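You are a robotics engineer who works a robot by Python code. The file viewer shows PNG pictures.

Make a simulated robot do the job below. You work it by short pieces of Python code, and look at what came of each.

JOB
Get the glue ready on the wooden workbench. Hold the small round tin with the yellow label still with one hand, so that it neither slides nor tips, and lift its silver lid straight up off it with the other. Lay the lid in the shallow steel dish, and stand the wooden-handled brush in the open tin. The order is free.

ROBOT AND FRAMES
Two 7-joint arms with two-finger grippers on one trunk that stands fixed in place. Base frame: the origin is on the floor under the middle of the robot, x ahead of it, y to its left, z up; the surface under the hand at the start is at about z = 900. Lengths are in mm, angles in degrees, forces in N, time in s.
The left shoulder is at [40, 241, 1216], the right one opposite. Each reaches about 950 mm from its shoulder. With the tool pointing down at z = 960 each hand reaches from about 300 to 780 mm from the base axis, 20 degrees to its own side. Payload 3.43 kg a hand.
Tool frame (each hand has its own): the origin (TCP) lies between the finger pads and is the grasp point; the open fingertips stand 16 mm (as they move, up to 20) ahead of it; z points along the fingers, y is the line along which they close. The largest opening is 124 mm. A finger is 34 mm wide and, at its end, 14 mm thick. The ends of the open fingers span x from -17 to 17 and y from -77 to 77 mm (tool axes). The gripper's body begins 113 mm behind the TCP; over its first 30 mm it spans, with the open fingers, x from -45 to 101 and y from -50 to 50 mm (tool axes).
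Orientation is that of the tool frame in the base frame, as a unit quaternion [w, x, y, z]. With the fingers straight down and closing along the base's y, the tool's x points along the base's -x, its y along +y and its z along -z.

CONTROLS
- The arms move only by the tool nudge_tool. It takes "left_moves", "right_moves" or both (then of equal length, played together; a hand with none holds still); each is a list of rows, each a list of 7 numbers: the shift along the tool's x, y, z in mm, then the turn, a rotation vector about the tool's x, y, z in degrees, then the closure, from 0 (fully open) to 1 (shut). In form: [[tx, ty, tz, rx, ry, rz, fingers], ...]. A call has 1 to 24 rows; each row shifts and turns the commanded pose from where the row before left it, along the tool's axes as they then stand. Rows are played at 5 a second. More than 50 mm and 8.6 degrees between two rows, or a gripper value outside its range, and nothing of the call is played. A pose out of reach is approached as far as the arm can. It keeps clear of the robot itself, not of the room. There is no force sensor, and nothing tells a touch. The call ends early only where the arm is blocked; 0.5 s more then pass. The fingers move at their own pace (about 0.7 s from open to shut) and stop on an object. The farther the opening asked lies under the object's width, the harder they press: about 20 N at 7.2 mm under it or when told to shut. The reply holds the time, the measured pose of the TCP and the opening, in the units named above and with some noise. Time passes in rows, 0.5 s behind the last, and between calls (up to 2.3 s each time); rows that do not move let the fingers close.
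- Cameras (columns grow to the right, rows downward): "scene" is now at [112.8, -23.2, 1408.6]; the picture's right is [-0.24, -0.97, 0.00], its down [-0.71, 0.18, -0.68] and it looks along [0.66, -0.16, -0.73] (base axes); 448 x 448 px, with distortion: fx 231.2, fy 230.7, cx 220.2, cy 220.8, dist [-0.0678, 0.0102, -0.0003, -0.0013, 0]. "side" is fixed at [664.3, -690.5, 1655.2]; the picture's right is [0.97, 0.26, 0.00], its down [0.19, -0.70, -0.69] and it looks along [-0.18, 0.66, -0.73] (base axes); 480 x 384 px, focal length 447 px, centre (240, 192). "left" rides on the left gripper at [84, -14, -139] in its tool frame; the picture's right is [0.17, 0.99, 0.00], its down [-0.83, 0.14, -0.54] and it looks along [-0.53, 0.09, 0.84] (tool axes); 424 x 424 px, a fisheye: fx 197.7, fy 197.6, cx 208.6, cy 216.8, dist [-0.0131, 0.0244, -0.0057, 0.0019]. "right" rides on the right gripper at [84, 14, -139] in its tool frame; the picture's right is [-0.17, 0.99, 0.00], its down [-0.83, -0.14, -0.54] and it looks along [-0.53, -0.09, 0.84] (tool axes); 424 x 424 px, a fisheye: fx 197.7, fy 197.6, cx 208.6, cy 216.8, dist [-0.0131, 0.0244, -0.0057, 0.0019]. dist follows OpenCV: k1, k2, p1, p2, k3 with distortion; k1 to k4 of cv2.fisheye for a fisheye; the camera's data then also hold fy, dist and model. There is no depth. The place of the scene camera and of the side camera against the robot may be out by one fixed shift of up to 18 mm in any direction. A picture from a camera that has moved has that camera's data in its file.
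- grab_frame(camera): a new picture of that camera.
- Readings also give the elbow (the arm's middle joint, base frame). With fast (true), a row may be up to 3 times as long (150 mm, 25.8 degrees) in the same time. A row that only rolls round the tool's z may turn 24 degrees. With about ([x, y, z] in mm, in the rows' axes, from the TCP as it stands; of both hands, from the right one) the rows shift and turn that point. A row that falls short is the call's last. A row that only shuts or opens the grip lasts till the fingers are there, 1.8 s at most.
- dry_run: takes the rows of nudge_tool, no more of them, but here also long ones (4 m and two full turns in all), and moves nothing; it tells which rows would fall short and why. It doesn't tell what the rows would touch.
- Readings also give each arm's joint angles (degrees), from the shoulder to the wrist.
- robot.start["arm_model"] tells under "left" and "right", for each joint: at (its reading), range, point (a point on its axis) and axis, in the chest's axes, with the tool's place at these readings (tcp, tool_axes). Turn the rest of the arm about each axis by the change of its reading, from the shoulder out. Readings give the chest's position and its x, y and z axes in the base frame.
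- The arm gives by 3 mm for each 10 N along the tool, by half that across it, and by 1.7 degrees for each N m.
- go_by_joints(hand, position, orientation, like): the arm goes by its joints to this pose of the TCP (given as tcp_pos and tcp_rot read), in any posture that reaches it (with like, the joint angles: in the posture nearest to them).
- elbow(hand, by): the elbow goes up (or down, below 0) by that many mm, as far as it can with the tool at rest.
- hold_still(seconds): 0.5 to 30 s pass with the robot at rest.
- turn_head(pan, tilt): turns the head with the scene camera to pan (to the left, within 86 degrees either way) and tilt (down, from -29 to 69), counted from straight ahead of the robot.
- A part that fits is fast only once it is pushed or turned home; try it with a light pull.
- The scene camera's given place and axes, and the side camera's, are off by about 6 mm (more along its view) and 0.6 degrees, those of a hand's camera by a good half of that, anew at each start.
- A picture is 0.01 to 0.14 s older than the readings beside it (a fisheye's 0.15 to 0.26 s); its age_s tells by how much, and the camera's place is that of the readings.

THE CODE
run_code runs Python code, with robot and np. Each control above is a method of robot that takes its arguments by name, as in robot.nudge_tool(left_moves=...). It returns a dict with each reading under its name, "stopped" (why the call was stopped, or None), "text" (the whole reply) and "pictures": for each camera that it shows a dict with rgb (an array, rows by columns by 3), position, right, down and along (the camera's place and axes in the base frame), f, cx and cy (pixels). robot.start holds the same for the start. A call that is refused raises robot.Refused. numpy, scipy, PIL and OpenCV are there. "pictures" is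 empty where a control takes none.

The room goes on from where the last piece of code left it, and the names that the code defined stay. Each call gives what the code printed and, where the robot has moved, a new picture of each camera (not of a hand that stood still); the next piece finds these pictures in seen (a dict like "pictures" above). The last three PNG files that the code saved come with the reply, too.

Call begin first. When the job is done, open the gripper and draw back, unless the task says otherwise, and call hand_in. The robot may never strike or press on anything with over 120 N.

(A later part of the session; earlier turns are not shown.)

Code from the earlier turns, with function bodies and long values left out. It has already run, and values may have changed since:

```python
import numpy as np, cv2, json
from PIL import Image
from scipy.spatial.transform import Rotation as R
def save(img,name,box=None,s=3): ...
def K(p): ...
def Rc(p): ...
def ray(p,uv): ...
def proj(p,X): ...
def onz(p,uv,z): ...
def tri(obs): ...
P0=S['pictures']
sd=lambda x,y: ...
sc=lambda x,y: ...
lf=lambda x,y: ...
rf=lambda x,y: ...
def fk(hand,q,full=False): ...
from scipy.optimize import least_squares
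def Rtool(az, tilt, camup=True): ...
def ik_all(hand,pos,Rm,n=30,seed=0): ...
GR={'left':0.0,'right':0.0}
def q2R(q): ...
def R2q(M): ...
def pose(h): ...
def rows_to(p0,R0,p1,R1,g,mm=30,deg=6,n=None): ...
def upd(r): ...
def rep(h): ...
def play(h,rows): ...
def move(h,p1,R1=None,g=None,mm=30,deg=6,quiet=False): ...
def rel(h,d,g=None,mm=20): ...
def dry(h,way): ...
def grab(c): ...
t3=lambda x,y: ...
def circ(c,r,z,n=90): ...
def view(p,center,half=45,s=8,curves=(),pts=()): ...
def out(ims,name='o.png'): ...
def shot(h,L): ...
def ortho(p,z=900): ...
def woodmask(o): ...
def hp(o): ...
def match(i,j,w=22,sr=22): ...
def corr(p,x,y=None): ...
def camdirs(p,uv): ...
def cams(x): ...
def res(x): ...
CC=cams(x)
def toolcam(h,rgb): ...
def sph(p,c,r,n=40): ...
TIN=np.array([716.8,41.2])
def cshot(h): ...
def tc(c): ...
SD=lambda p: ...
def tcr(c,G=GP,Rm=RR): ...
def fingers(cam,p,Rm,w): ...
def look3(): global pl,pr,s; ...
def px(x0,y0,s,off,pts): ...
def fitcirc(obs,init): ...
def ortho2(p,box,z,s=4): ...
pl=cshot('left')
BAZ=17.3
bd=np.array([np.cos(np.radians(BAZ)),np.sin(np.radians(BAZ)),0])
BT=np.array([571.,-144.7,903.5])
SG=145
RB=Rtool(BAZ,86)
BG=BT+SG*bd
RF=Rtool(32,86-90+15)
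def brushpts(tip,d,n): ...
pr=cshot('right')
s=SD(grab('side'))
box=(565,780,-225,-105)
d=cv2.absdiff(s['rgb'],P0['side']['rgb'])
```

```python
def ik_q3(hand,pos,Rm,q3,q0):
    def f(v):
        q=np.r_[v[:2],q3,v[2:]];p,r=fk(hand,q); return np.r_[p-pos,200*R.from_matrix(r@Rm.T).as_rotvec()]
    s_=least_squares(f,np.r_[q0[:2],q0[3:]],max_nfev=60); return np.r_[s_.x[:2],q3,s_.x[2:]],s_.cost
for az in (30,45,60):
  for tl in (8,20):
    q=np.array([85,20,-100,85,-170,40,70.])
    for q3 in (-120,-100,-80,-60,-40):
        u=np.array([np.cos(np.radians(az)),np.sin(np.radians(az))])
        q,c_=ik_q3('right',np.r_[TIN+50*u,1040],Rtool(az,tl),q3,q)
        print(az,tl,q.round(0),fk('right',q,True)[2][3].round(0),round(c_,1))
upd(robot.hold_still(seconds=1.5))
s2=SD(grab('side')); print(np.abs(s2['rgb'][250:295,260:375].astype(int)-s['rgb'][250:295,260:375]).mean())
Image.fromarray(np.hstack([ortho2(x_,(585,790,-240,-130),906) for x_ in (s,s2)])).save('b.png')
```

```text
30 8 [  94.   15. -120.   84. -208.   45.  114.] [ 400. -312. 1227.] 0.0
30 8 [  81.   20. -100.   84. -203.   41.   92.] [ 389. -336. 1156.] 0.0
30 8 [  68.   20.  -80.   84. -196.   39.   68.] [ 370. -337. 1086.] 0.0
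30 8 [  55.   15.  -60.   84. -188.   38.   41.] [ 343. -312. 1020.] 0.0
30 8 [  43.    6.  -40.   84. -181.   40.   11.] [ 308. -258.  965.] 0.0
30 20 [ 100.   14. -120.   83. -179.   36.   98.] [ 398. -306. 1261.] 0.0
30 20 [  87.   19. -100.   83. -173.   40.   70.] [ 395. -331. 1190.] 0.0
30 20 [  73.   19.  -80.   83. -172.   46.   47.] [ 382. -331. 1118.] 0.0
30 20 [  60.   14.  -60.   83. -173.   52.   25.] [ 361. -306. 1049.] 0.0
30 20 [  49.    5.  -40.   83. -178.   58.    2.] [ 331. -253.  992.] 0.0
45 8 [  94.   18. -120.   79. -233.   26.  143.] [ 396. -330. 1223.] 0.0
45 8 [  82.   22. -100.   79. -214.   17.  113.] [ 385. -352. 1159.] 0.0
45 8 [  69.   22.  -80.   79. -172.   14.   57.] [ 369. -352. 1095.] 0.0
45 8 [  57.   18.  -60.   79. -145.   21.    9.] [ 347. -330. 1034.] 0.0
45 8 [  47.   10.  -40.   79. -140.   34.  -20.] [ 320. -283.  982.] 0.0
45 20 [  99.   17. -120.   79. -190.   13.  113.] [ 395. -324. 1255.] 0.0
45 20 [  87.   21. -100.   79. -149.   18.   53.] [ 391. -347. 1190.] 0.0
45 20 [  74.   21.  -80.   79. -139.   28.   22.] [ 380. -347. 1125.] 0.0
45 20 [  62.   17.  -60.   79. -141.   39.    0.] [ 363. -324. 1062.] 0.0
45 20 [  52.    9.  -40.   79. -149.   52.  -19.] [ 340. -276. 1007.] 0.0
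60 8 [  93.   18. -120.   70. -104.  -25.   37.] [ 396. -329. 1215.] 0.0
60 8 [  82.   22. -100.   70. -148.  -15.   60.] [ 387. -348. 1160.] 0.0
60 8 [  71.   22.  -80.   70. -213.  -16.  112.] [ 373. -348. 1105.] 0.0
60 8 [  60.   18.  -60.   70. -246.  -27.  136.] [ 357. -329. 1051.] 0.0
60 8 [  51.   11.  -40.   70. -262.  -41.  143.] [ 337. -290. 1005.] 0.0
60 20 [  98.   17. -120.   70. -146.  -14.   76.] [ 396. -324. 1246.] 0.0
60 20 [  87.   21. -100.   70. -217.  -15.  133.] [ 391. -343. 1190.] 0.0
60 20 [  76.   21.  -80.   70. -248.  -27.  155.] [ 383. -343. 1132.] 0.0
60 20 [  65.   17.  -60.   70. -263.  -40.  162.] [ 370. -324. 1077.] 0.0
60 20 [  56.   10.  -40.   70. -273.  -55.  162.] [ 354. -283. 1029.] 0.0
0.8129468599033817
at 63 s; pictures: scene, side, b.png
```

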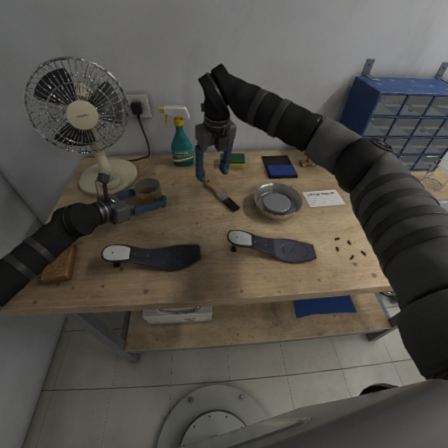

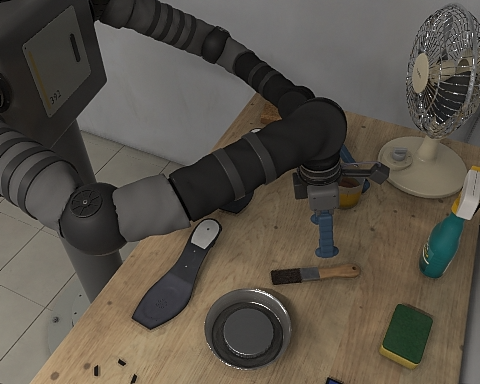

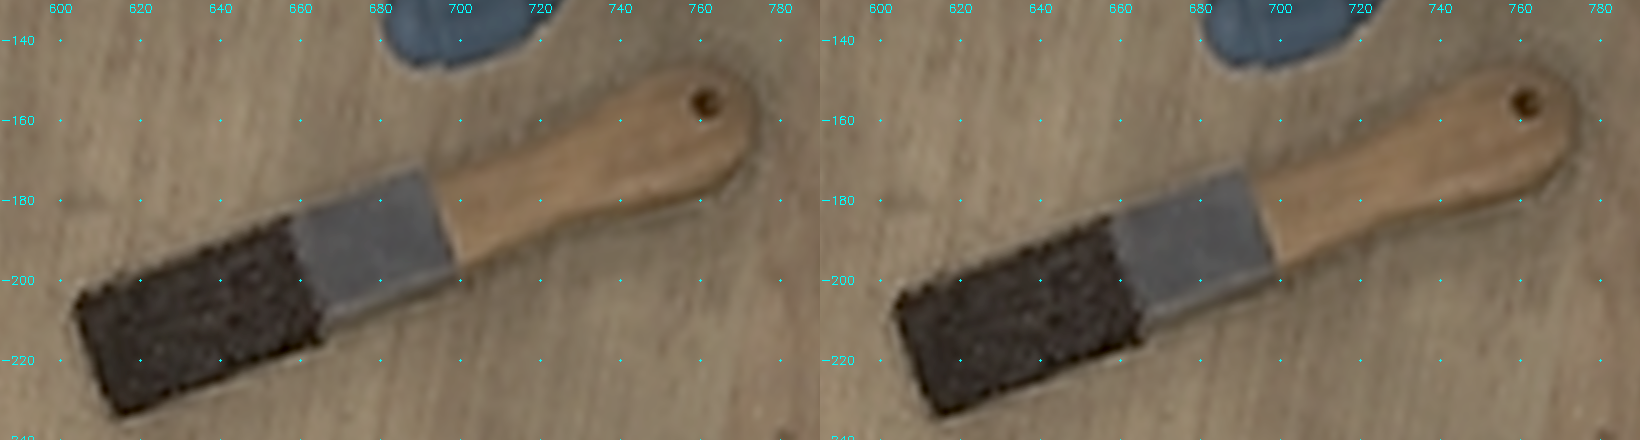

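```python
BAZ=20.3; bd=np.array([np.cos(np.radians(BAZ)),np.sin(np.radians(BAZ)),0])
BT=np.array([608.,-216.2,903.5]); SG=145
RB=Rtool(BAZ,84); BG=BT+SG*bd; print(BG)
RF=Rtool(50,10); u50=np.array([np.cos(np.radians(50)),np.sin(np.radians(50))])
dry('right',[(BG-70*RB[:,2],RB),(BG-15*RB[:,2],RB),(BG+[-40,20,150],Rtool(35,75)),(np.array([700,-40,1140]),Rtool(50,25)),(np.r_[TIN+45*u50,1130],RF),(np.r_[TIN+45*u50,1040],RF)])
move('right',BG-55*RB[:,2],RB,mm=15)
pr=cshot('right')
out([view(pr,(210,235),110,4,[brushpts(BT,bd,np.array([0,0,1.])),[BG]])])
```

```text
[ 744.  -165.9  903.5]
every row is in reach
right [ 738.  -169.   957.6] az 21.4 tilt 84.2 y [ 35. -94.  -0.] w 58.0 q [84.4, 13.2, -76.8, 39.8, -136.7, 106.2, -28.2] el [403.5, -297.1, 1187.7]
at 64 s; pictures: scene, right, side, o.png
```

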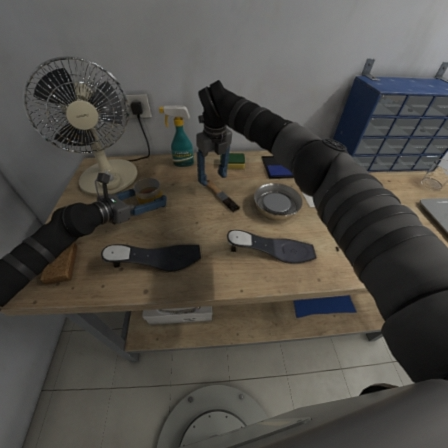

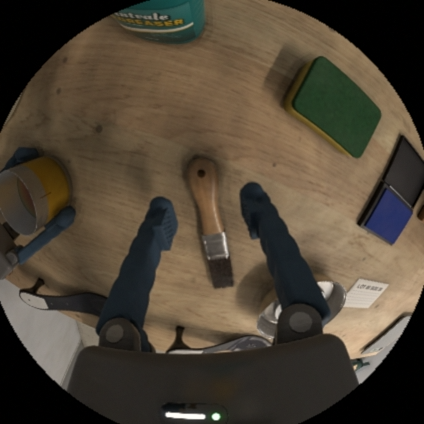

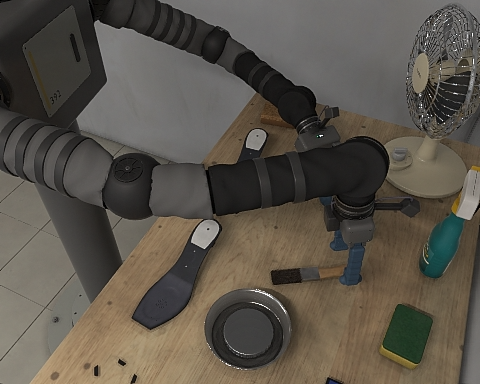

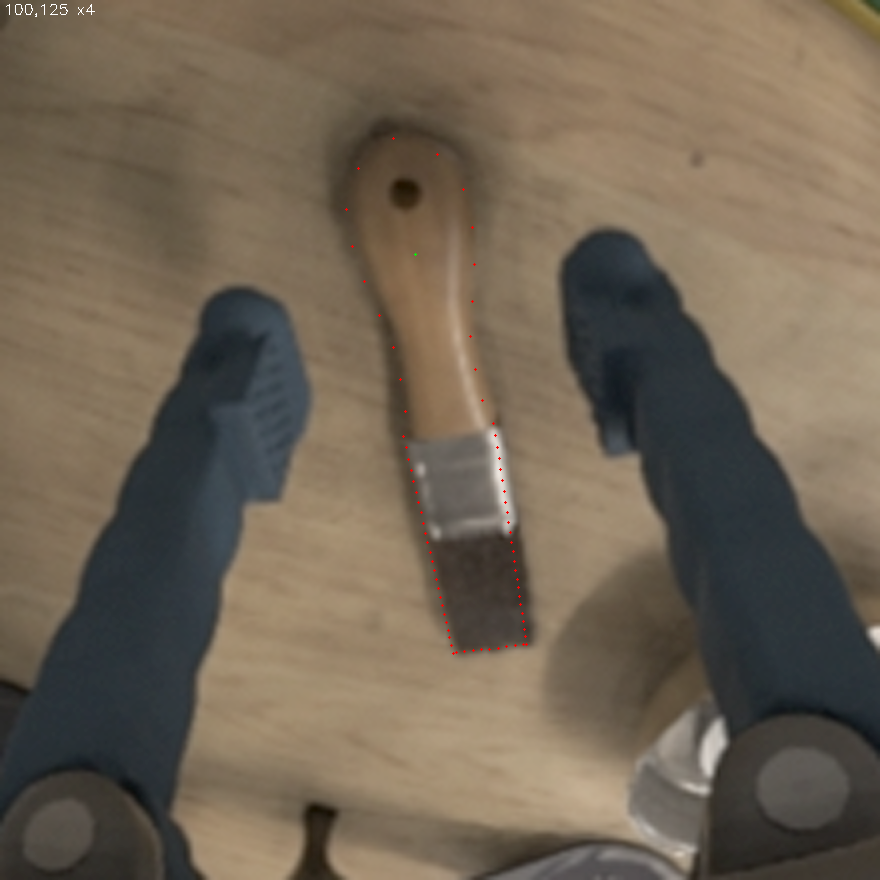

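```python
BG=BT+149*bd
move('right',BG-24*RB[:,2],RB,g=1-50/124,mm=8)
z0=pose('right')[0][2]
for i in range(4):
    rel('right',[0,0,-2],mm=2)
    if z0-2*(i+1)<pose('right')[0][2]-2.5: print('lag'); break
pr=cshot('right'); pl=cshot('left'); s=SD(grab('side'))
out([view(pr,(210,235),75,4,[brushpts(BT,bd,np.array([0,0,1.])),[BG]]),view(pl,BG,30,10),view(s,BG,30,10)])
```

```text
right [ 745.6 -165.9  926.7] az 21.5 tilt 84.2 y [ 35. -94.  -0.] w 50.0 q [82.5, 9.6, -76.3, 32.8, -136.2, 102.1, -29.7] el [403.8, -272.3, 1173.4]
right [ 745.9 -164.5  925.6] az 21.5 tilt 84.2 y [ 35. -94.  -0.] w 50.0 q [82.4, 9.7, -76.4, 33.0, -136.2, 102.0, -29.5] el [403.8, -272.3, 1173.4]
right [ 745.9 -165.9  924.3] az 21.5 tilt 84.2 y [ 35. -94.  -0.] w 50.0 q [82.2, 9.9, -76.3, 33.4, -136.2, 101.8, -29.3] el [405.0, -273.1, 1173.7]
right [ 745.1 -166.9  922.6] az 21.5 tilt 84.2 y [ 35. -94.  -0.] w 50.0 q [82.1, 9.9, -76.3, 33.4, -136.2, 101.6, -29.2] el [402.5, -272.7, 1171.8]
right [ 745.6 -166.7  921.1] az 20.1 tilt 84.1 y [ 35. -94.   0.] w 50.0 q [82.0, 10.0, -76.3, 33.5, -136.2, 101.5, -29.1] el [403.7, -276.9, 1171.8]
at 68 s; pictures: scene, right, side, o.png
```

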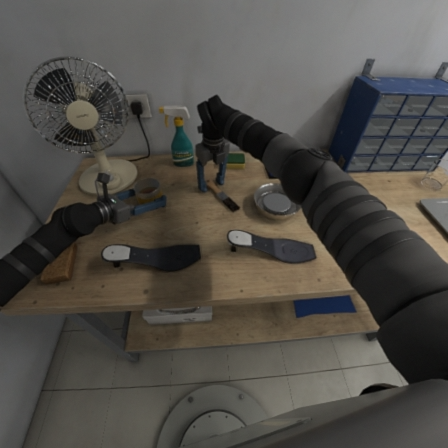

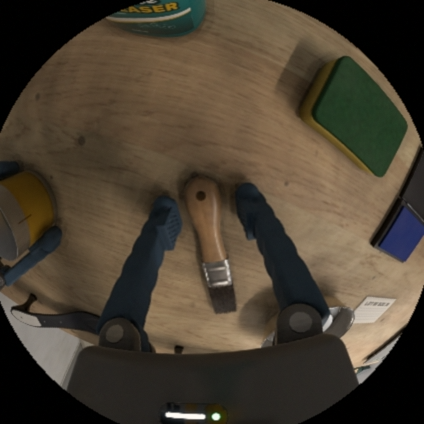

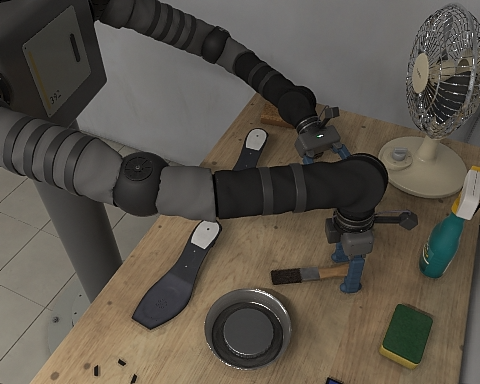

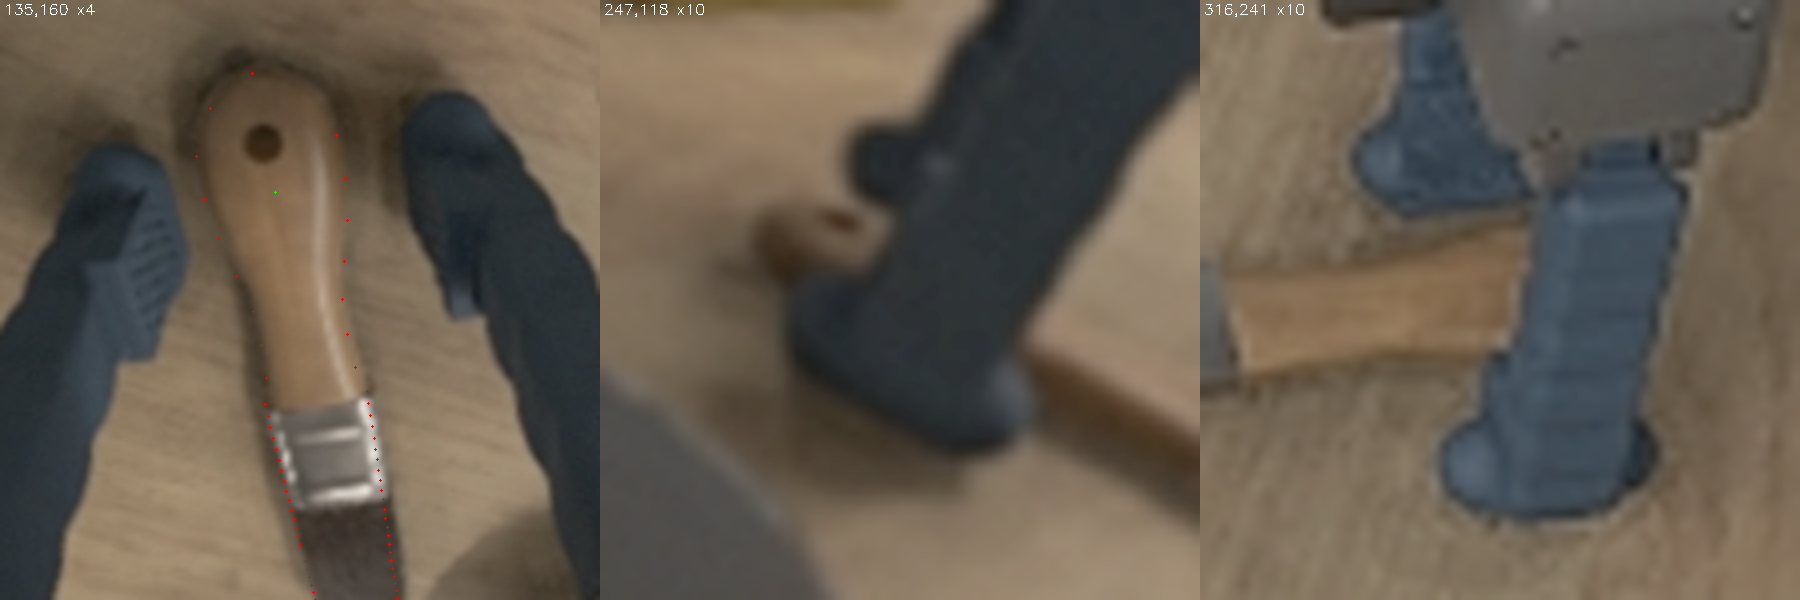

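```python
play('right',[[0,-2.6,0,0,0,0,GR['right']]]); rep('right')
rel('right',[0,0,-1.5],mm=2)
rel('right',[0,0,-1.5],mm=2)
pr=cshot('right'); pl=cshot('left'); s=SD(grab('side'))
out([view(pr,(210,235),75,4,[[BG]]),view(pl,BG,30,10),view(s,BG,30,10)])
```

```text
right [ 745.5 -166.3  921.1] az 19.1 tilt 84.2 y [ 34. -94.   0.] w 49.1 q [82.0, 9.9, -76.4, 33.5, -136.3, 101.5, -29.0] el [402.4, -272.2, 1170.5]
right [ 744.2 -164.6  921.1] az 20.2 tilt 84.2 y [ 34. -94.  -0.] w 49.1 q [82.0, 9.9, -76.4, 33.5, -136.3, 101.5, -28.9] el [402.4, -272.2, 1170.5]
right [ 744.2 -164.7  921. ] az 21.3 tilt 84.2 y [ 34. -94.  -0.] w 49.1 q [82.0, 9.7, -76.4, 33.1, -136.2, 101.5, -29.2] el [404.6, -274.2, 1173.5]
at 69 s; pictures: scene, side, o.png
```

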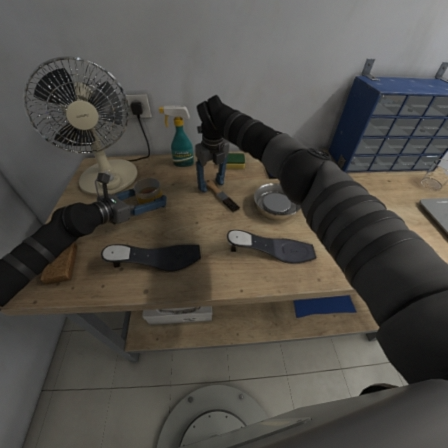

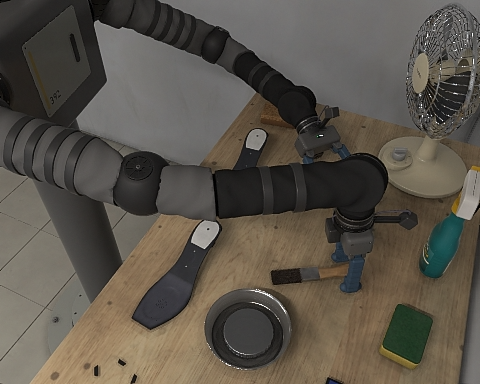

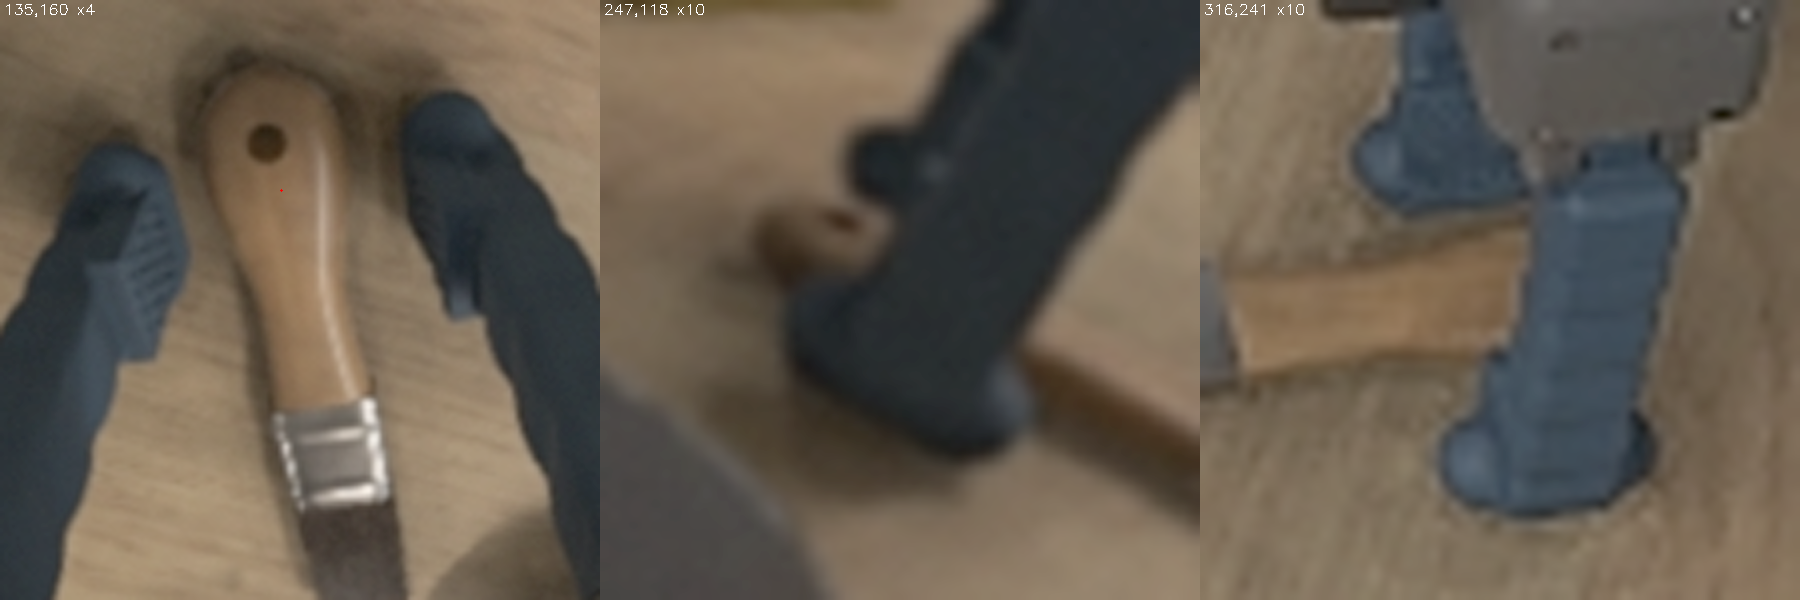

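```python
rel('right',[0,0,6],mm=2)
prA=cshot('right')
play('right',[[0,0,0,0,0,0,1-w_/124] for w_ in (42,36,31,26,18)]+[[0,0,0,0,0,0,1]]*2); rep('right')
pr=cshot('right'); pl=cshot('left')
out([view(prA,(210,235),75,4,[[BG]]),view(pr,(210,235),75,4,[[BG]]),view(pl,BG,30,10)])
```

```text
right [ 746.3 -163.2  921.5] az 21.3 tilt 84.2 y [ 34. -94.  -0.] w 49.9 q [82.1, 9.3, -76.5, 32.4, -136.0, 101.4, -29.4] el [403.0, -269.5, 1172.2]
right [ 745.6 -163.7  922.7] az 20.4 tilt 84.1 y [ 35. -93.   0.] w 30.1 q [82.1, 9.6, -76.5, 33.1, -136.0, 101.4, -29.6] el [401.8, -269.9, 1173.6]
at 72 s; pictures: scene, right, side, o.png
```

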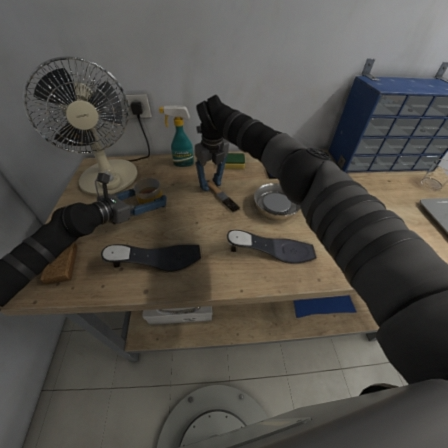

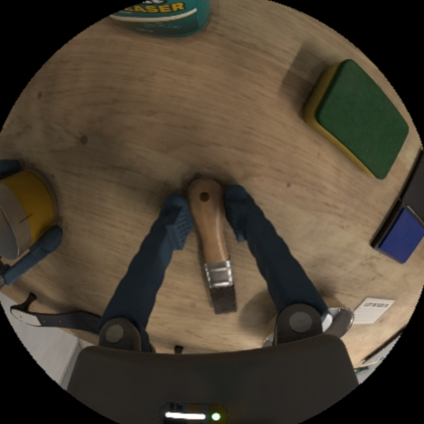

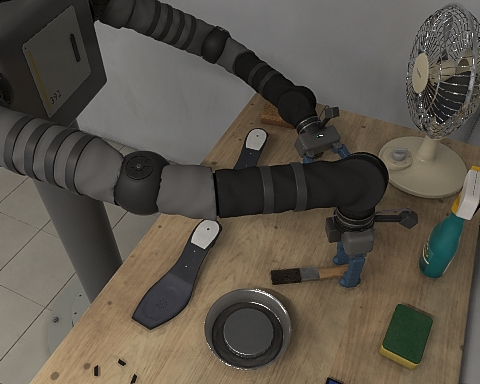

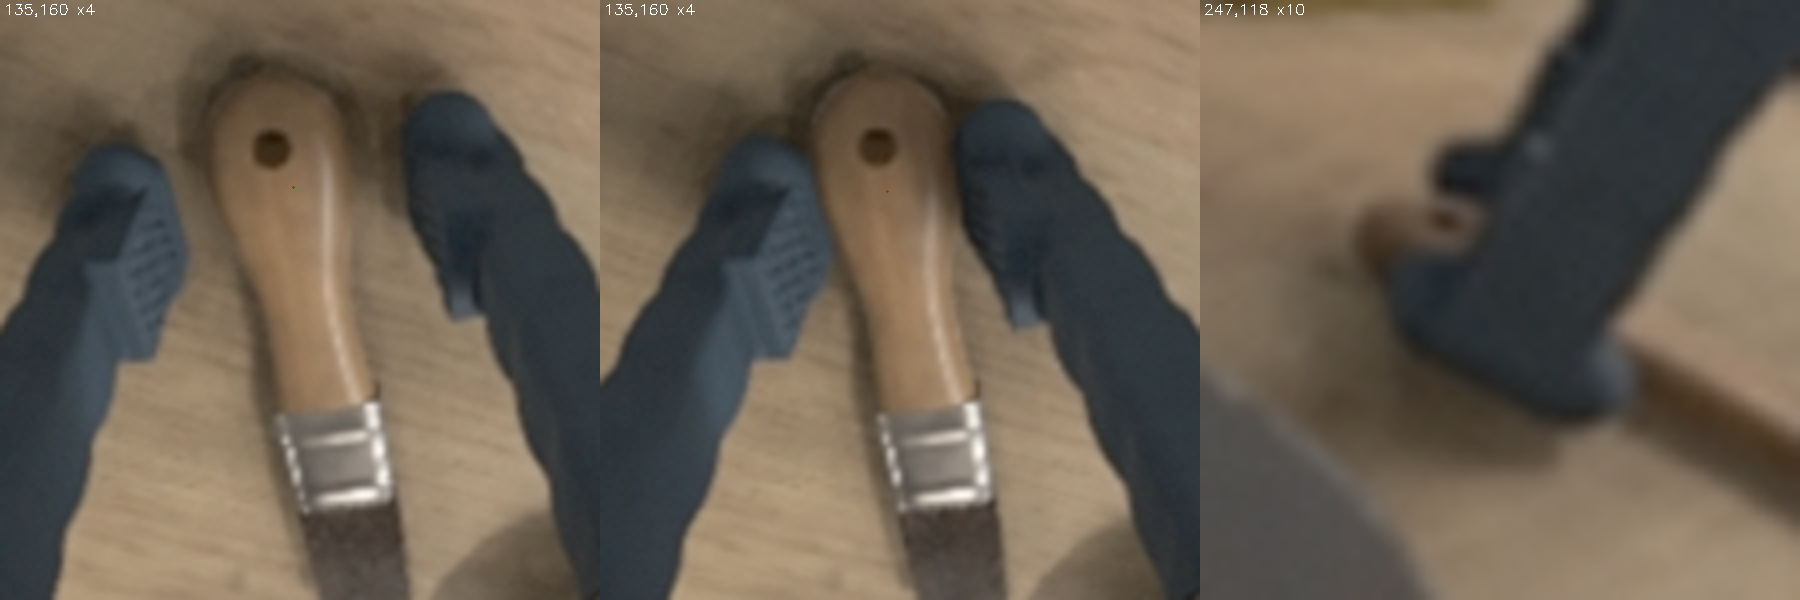

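```python
pG,RG=pose('right'); prG=pr
rel('right',[-3,0,12],mm=3)
rel('right',[-12,0,30],mm=8)
pr=cshot('right'); pl=cshot('left')
out([view(prG,(210,245),75,4),view(pr,(210,245),75,4),view(pl,(305,135),60,5)])
```

```text
right [ 743.1 -163.   932.8] az 20.3 tilt 84.1 y [ 35. -94.   0.] w 30.1 q [82.8, 11.0, -76.9, 36.3, -136.0, 102.9, -28.4] el [403.0, -283.3, 1176.0]
right [ 730.3 -162.4  963.7] az 20.3 tilt 84.1 y [ 35. -94.   0.] w 30.1 q [83.8, 14.7, -75.0, 44.8, -139.4, 108.5, -26.7] el [401.8, -302.0, 1184.5]
at 75 s; pictures: scene, right, side, o.png
```

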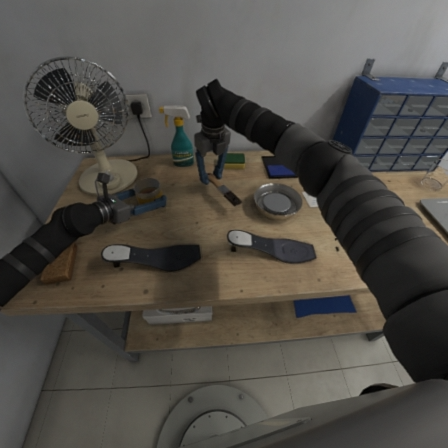

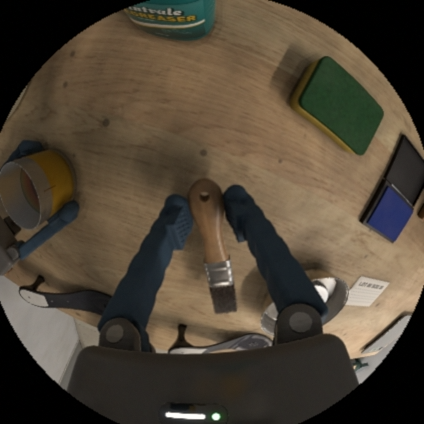

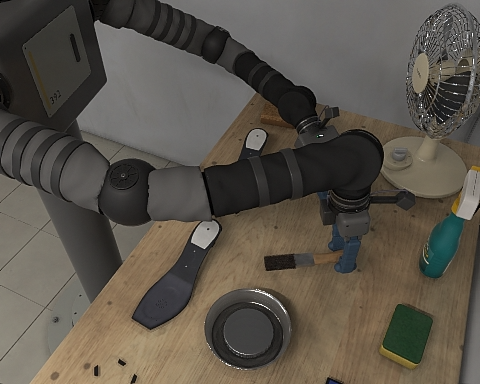

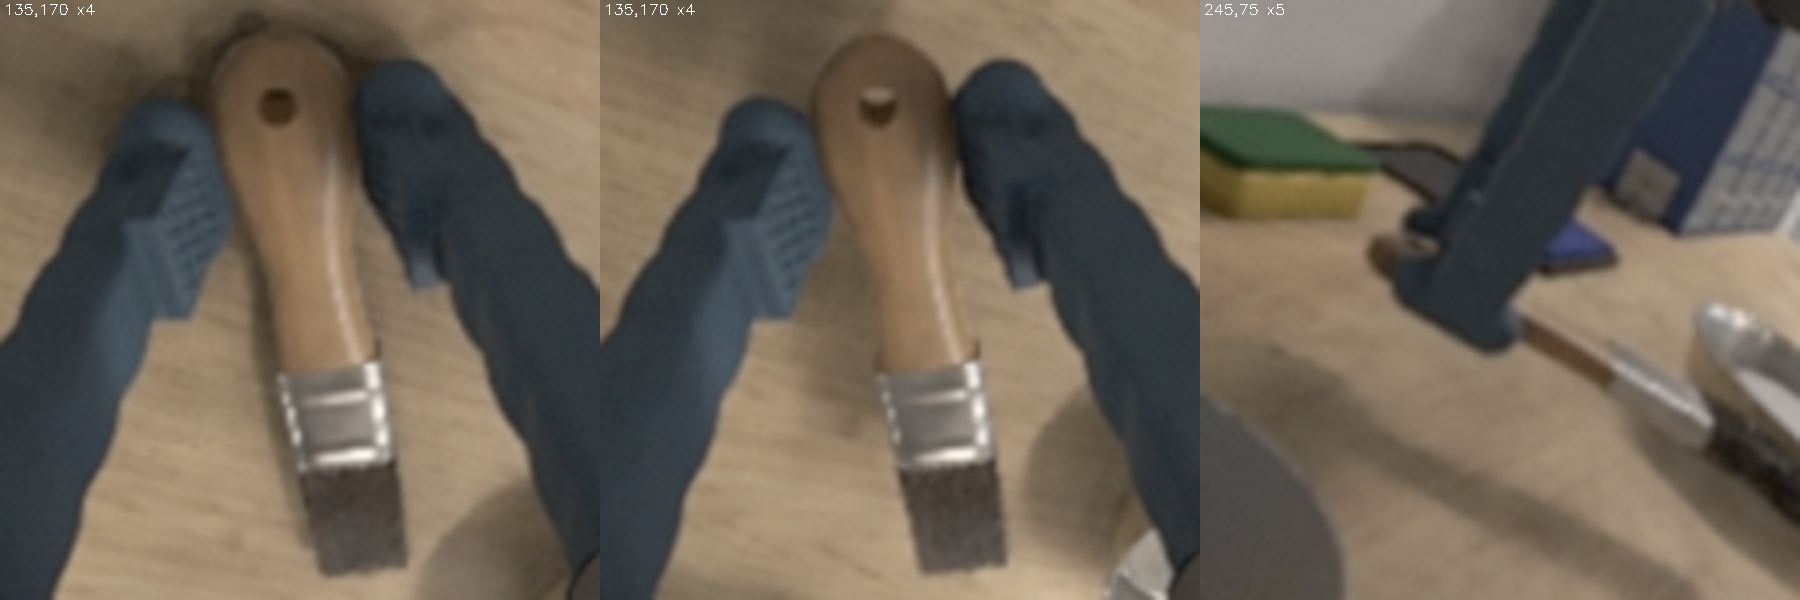

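```python
TIPt=RG.T@(np.array([608,-216.2,907])-pG); Dt=RG.T@bd; Nt=RG.T@np.array([0,0,1.]); print(TIPt,Dt*100)
RF=Rtool(50,9)
def tcp_for(tip,Rm): return np.array(tip)-Rm@TIPt
way=[(np.array([690,-130,1100]),Rtool(35,70)),(np.array([700,-40,1150]),Rtool(50,30)),(tcp_for(np.r_[TIN+3*u50,995],RF),RF),(tcp_for(np.r_[TIN+8*u50,903],RF),RF)]
print([w_[0] for w_ in way]); dry('right',way)
move('right',*way[0],mm=20,deg=4)
move('right',*way[1],mm=20,deg=4)
pr=cshot('right')
out([view(prG,(210,245),75,4),view(pr,(210,245),75,4)])
```

```text
[-148.1    0.3    0.4] [99.5  0.8 10.3]
[array([ 690, -130, 1100]), array([ 700,  -40, 1150]), array([ 733.2,   61.1, 1141.3]), array([ 736.4,   65. , 1049.3])]
every row is in reach
right [ 691.3 -132.3 1097.3] az 35.1 tilt 69.9 y [ 57. -82.  -0.] w 30.1 q [89.2, 27.3, -69.4, 74.0, -134.9, 108.5, -24.7] el [379.2, -384.7, 1223.2]
right [ 698.2  -39.2 1151.1] az 50.2 tilt 29.7 y [ 77. -64.   0.] w 30.1 q [66.9, 29.4, -45.2, 93.1, -131.2, 72.6, -20.8] el [351.4, -402.1, 1106.1]
at 80 s; pictures: scene, right, side, o.png
```

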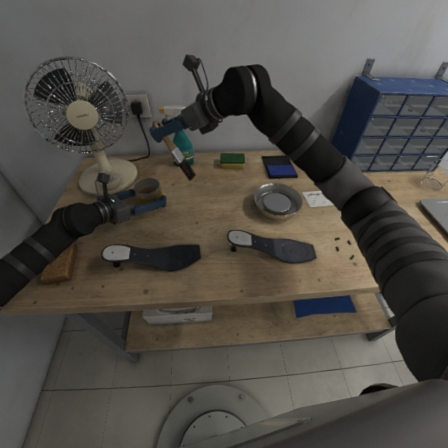

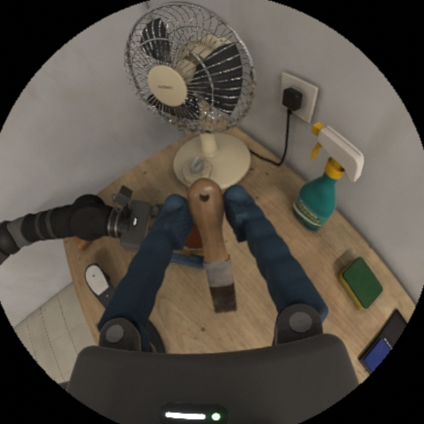

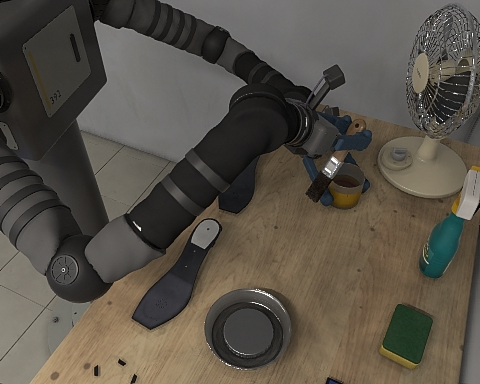

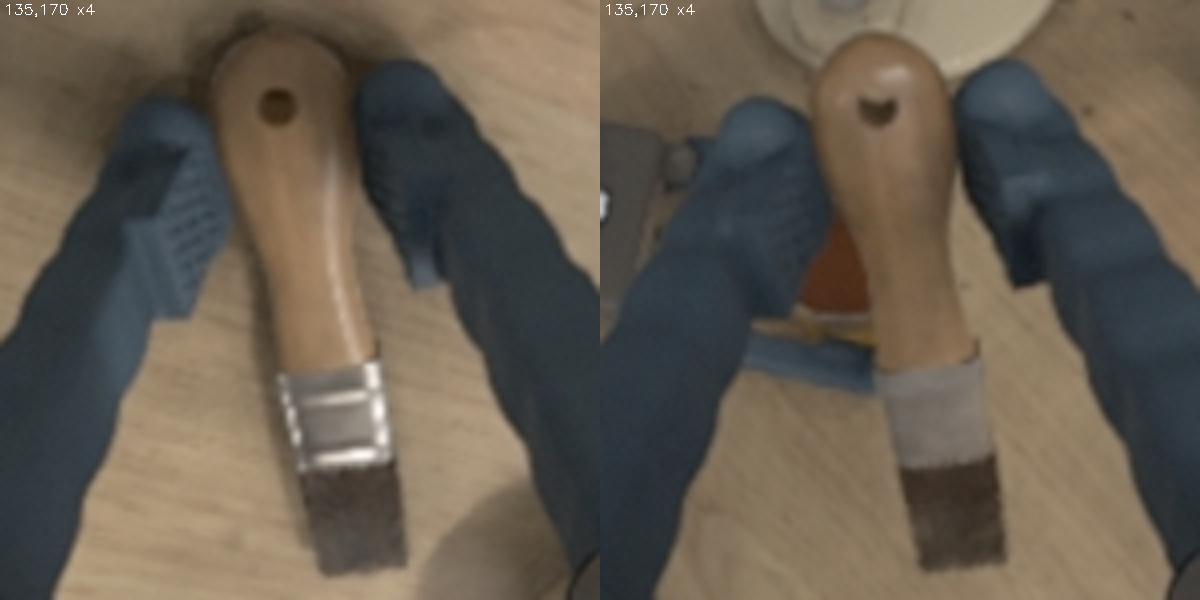

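```python
move('right',tcp_for(np.r_[TIN-2*u50,997],RF),RF,mm=12,deg=3)
DZ=np.array([0,0,-4.])  # camera-fit world is 4 mm low
def bnow():
    p,Rm=pose('right'); return p+Rm@TIPt,Rm@Dt,Rm@Nt
def look4():
    global pr,pl,s
    pr=cshot('right'); pl=cshot('left'); s=SD(grab('side'))
    t,d,n=bnow(); print('tip',t,'off u',(t[:2]-TIN)@u50,'lat',(t[:2]-TIN)@[-u50[1],u50[0]],'lean',np.degrees(np.arccos(d[2])))
    cv=[circ(TIN,40,966.5),brushpts(t+DZ,d,n)]
    out([view(pl,(220,150),150,2,cv),view(s,(*TIN,985),50,6,cv),view(pr,(212,270),75,4,cv)])
look4()
```

```text
right [ 730.3   57.1 1144. ] az 49.6 tilt 9.5 y [ 76. -65.  -0.] w 30.1 q [55.1, 15.4, -39.5, 87.9, -136.5, 47.5, -19.1] el [349.6, -321.1, 1029.9]
tip [714.8  38.5 997.9] off u -3.3411005547708035 lat -0.14610886077271862 lean 15.496496191262127
at 82 s; pictures: scene, right, side, o.png
```

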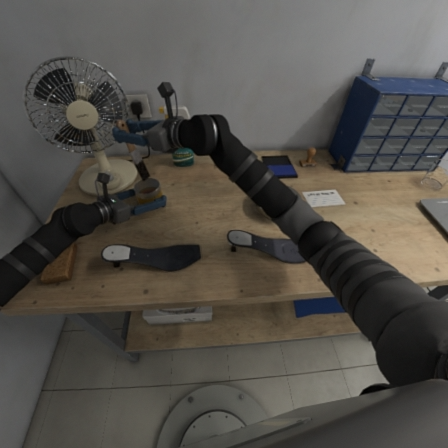

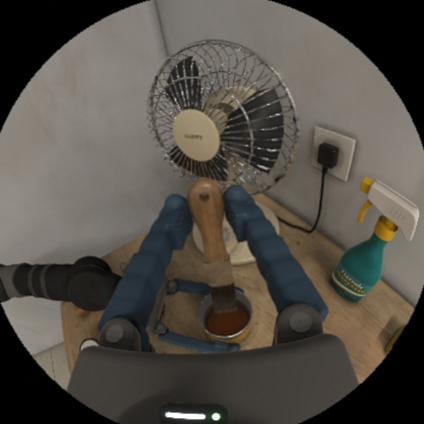

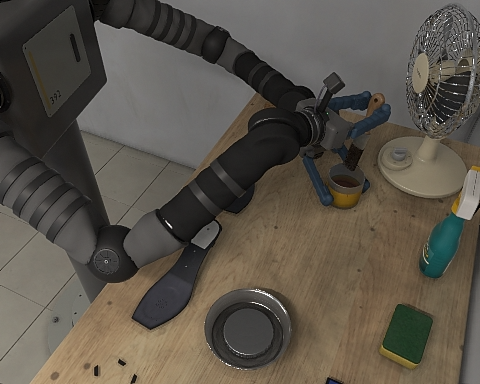

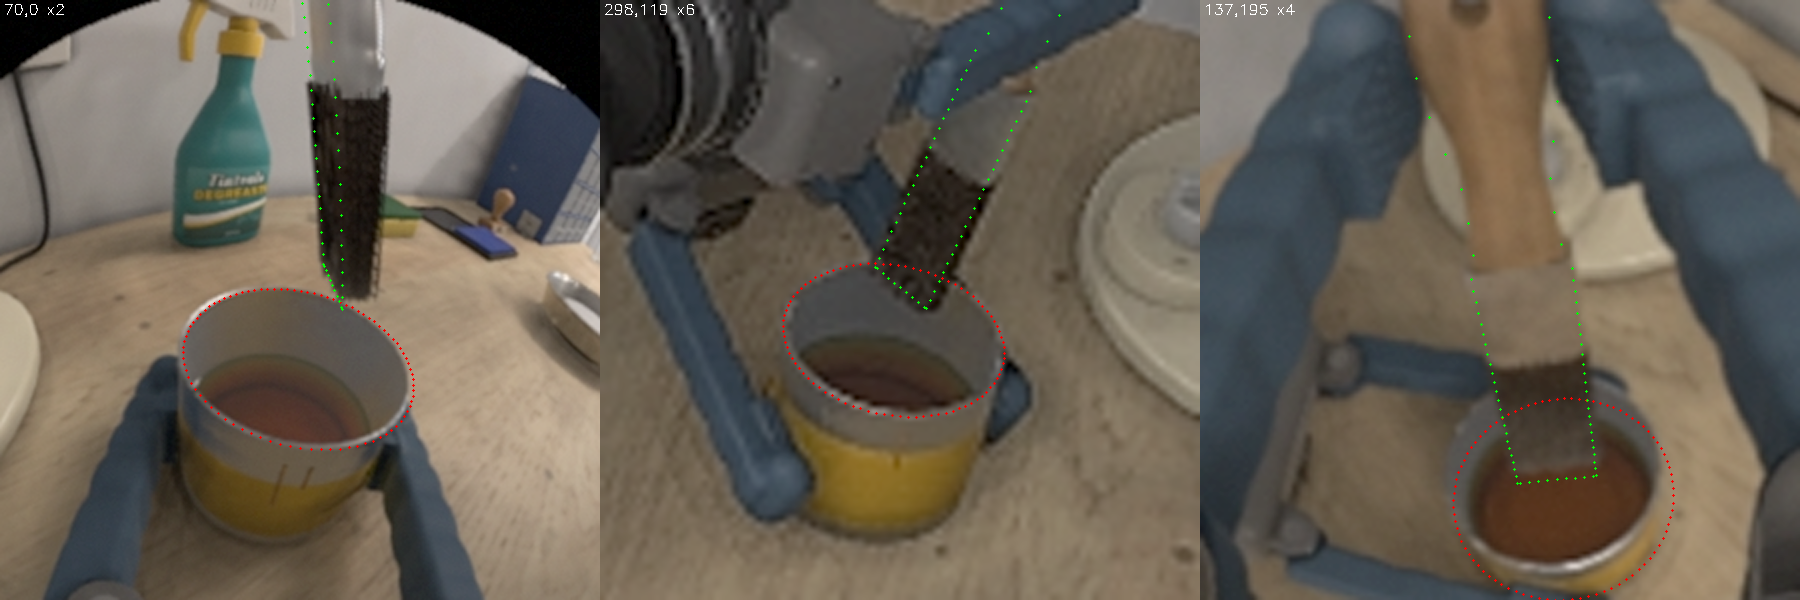

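```python
rel('right',np.r_[6*u50,-40],mm=8)
rel('right',np.r_[2*u50,-35],mm=5)
look4()
```

```text
right [ 735.5   62.1 1104.6] az 49.8 tilt 9.4 y [ 76. -65.   0.] w 30.1 q [52.1, 14.6, -40.2, 85.3, -134.4, 43.0, -22.1] el [340.2, -313.1, 1014.4]
right [ 735.8   65.2 1069.4] az 49.8 tilt 9.4 y [ 76. -65.  -0.] w 30.1 q [49.3, 14.1, -40.8, 83.5, -132.3, 39.3, -24.8] el [329.8, -313.6, 998.5]
tip [720.6  47.  923.2] off u 6.88170774799884 lat 0.8131166151059029 lean 15.308429552327434
at 86 s; pictures: scene, right, side, o.png
```

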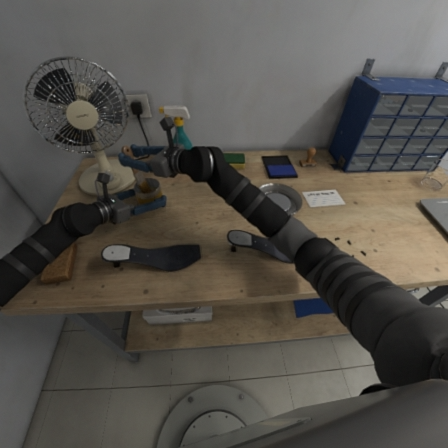

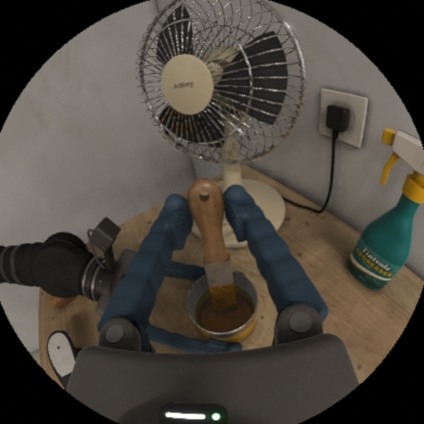

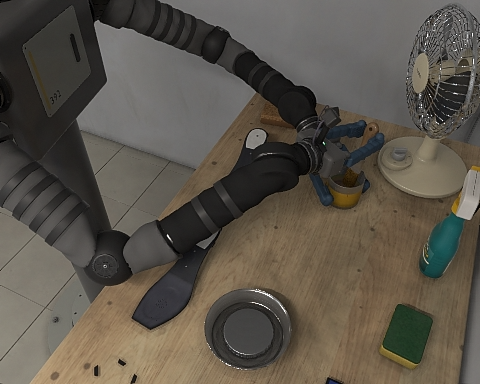

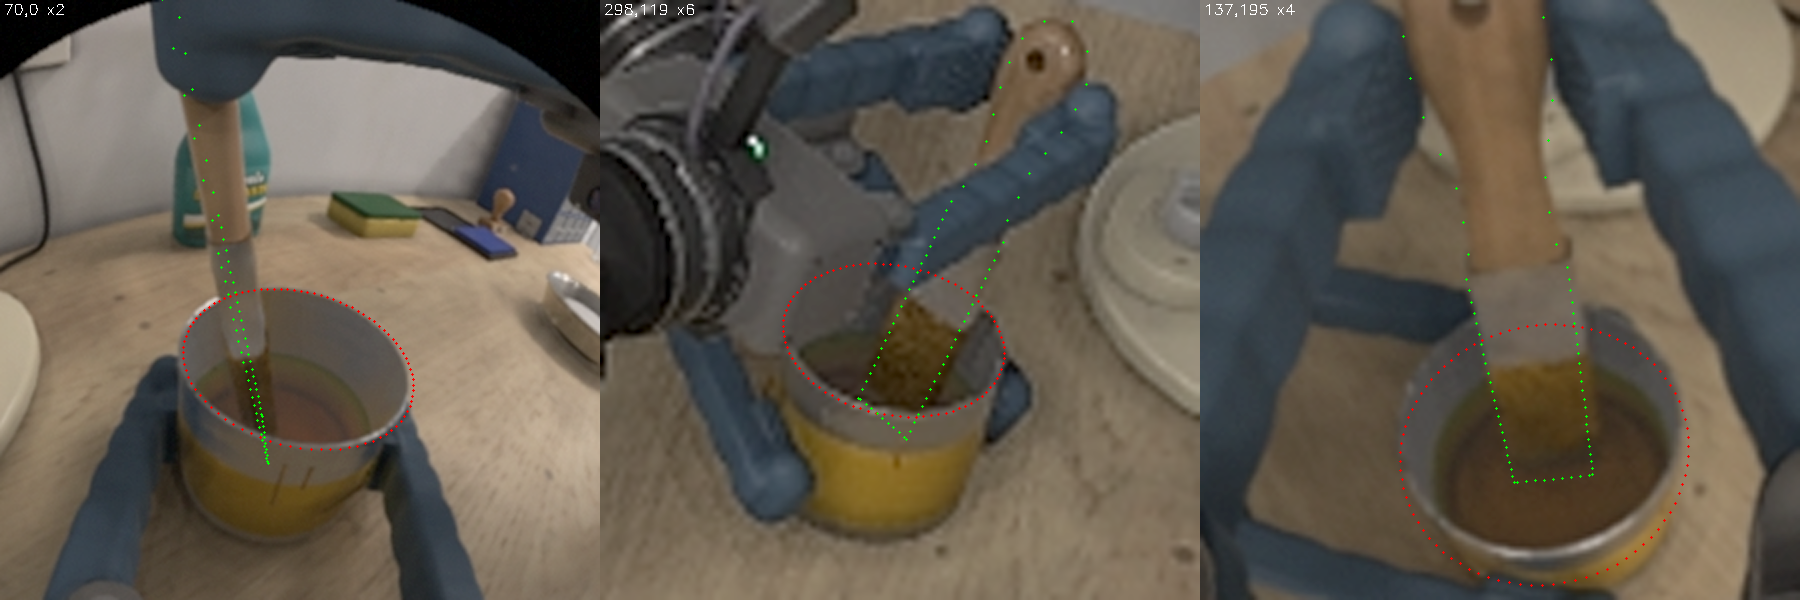

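```python
upd(robot.elbow(hand='right',by=30)); rep('right')
rel('right',[0,0,-11],mm=3)
z0=pose('right')[0][2]
for i in range(3):
    rel('right',[0,0,-2],mm=2)
    if z0-2*(i+1)<pose('right')[0][2]-2: print('lag'); break
look4()
```

```text
right [ 734.9   64.9 1067.6] az 49.9 tilt 9.4 y [ 76. -64.  -0.] w 30.1 q [54.9, 19.3, -51.5, 83.5, -128.9, 31.1, -14.1] el [341.8, -338.9, 1026.2]
right [ 736.7   63.4 1057.4] az 49.7 tilt 9.4 y [ 76. -65.   0.] w 30.1 q [54.2, 19.2, -51.8, 82.8, -127.7, 29.9, -15.3] el [338.7, -339.5, 1023.1]
right [ 736.2   64.6 1056.1] az 49.7 tilt 9.4 y [ 76. -65.   0.] w 30.1 q [54.0, 19.2, -51.9, 82.7, -127.6, 29.7, -15.4] el [338.8, -336.8, 1026.1]
right [ 736.4   63.6 1054.6] az 49.7 tilt 9.4 y [ 76. -65.   0.] w 30.1 q [53.9, 19.2, -51.9, 82.6, -127.5, 29.4, -15.6] el [336.1, -336.4, 1022.9]
right [ 736.3   63.6 1054.4] az 49.7 tilt 9.4 y [ 76. -65.   0.] w 30.1 q [53.8, 19.2, -51.9, 82.6, -127.5, 29.4, -15.6] el [336.1, -336.4, 1022.9]
lag
tip [721.2  45.2 908.2] off u 5.882664534211395 lat -0.7722909372937576 lean 15.342634979279183
at 90 s; pictures: scene, right, side, o.png
```

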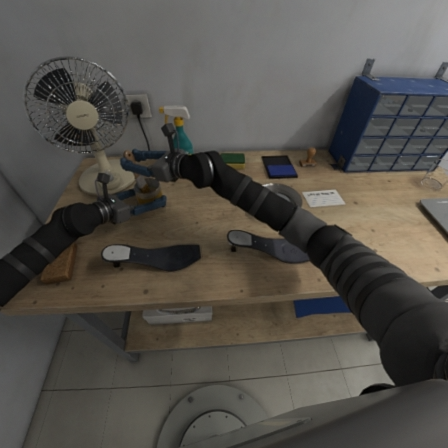

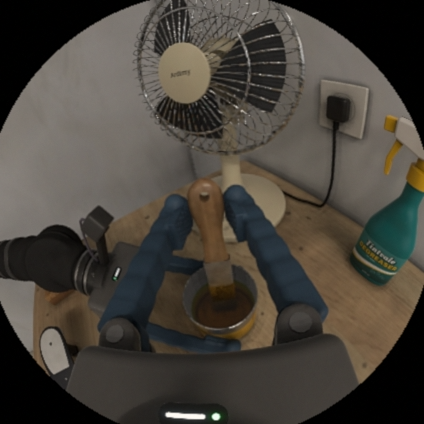

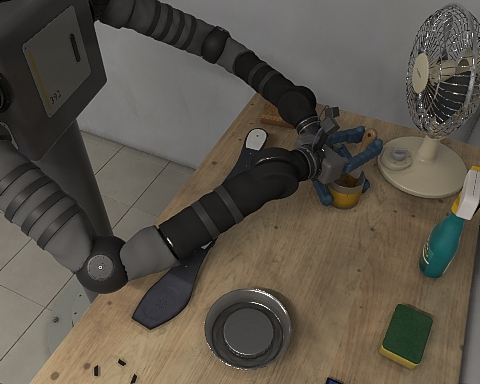

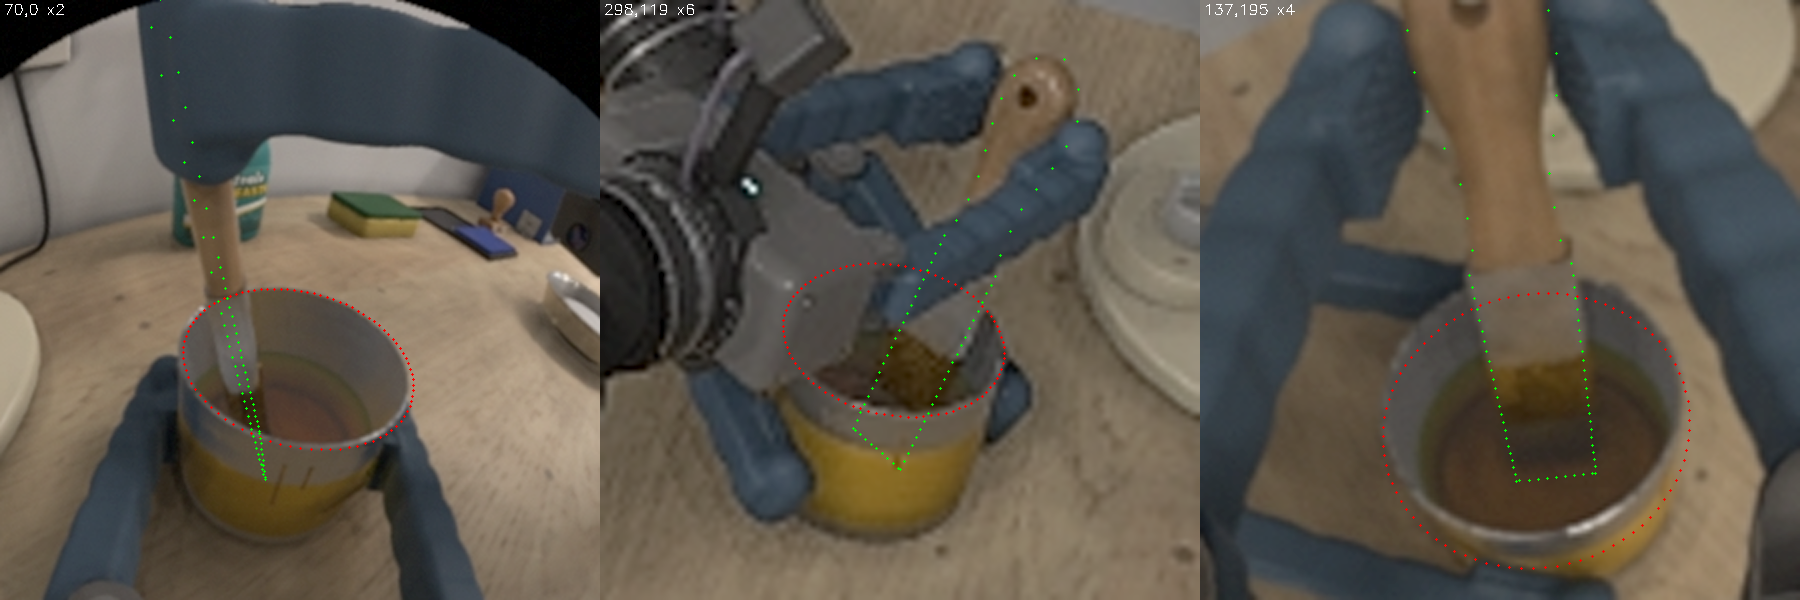

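```python
rel('right',[0,0,4.5],mm=2)
rel('right',np.r_[5*u50,0],mm=1.5)
look4()
t,d,n=bnow()
out([view(pl,(190,175),55,8,[circ(TIN,38.5,966.5)]),view(pr,(220,285),55,8)],'c.png')
```

```text
right [ 736.    63.1 1056.5] az 49.7 tilt 9.4 y [ 76. -65.   0.] w 30.1 q [54.1, 19.2, -51.9, 82.6, -127.6, 29.7, -15.5] el [339.0, -339.0, 1022.2]
right [ 740.1   67.7 1056.5] az 49.8 tilt 9.5 y [ 76. -65.  -0.] w 30.1 q [54.6, 18.5, -52.0, 81.5, -127.0, 29.5, -16.0] el [339.9, -332.9, 1026.4]
tip [724.8  49.2 910.3] off u 11.264200881918088 lat -0.966180123680645 lean 15.42303841870125
at 92 s; pictures: scene, right, side, o.png, c.png
```

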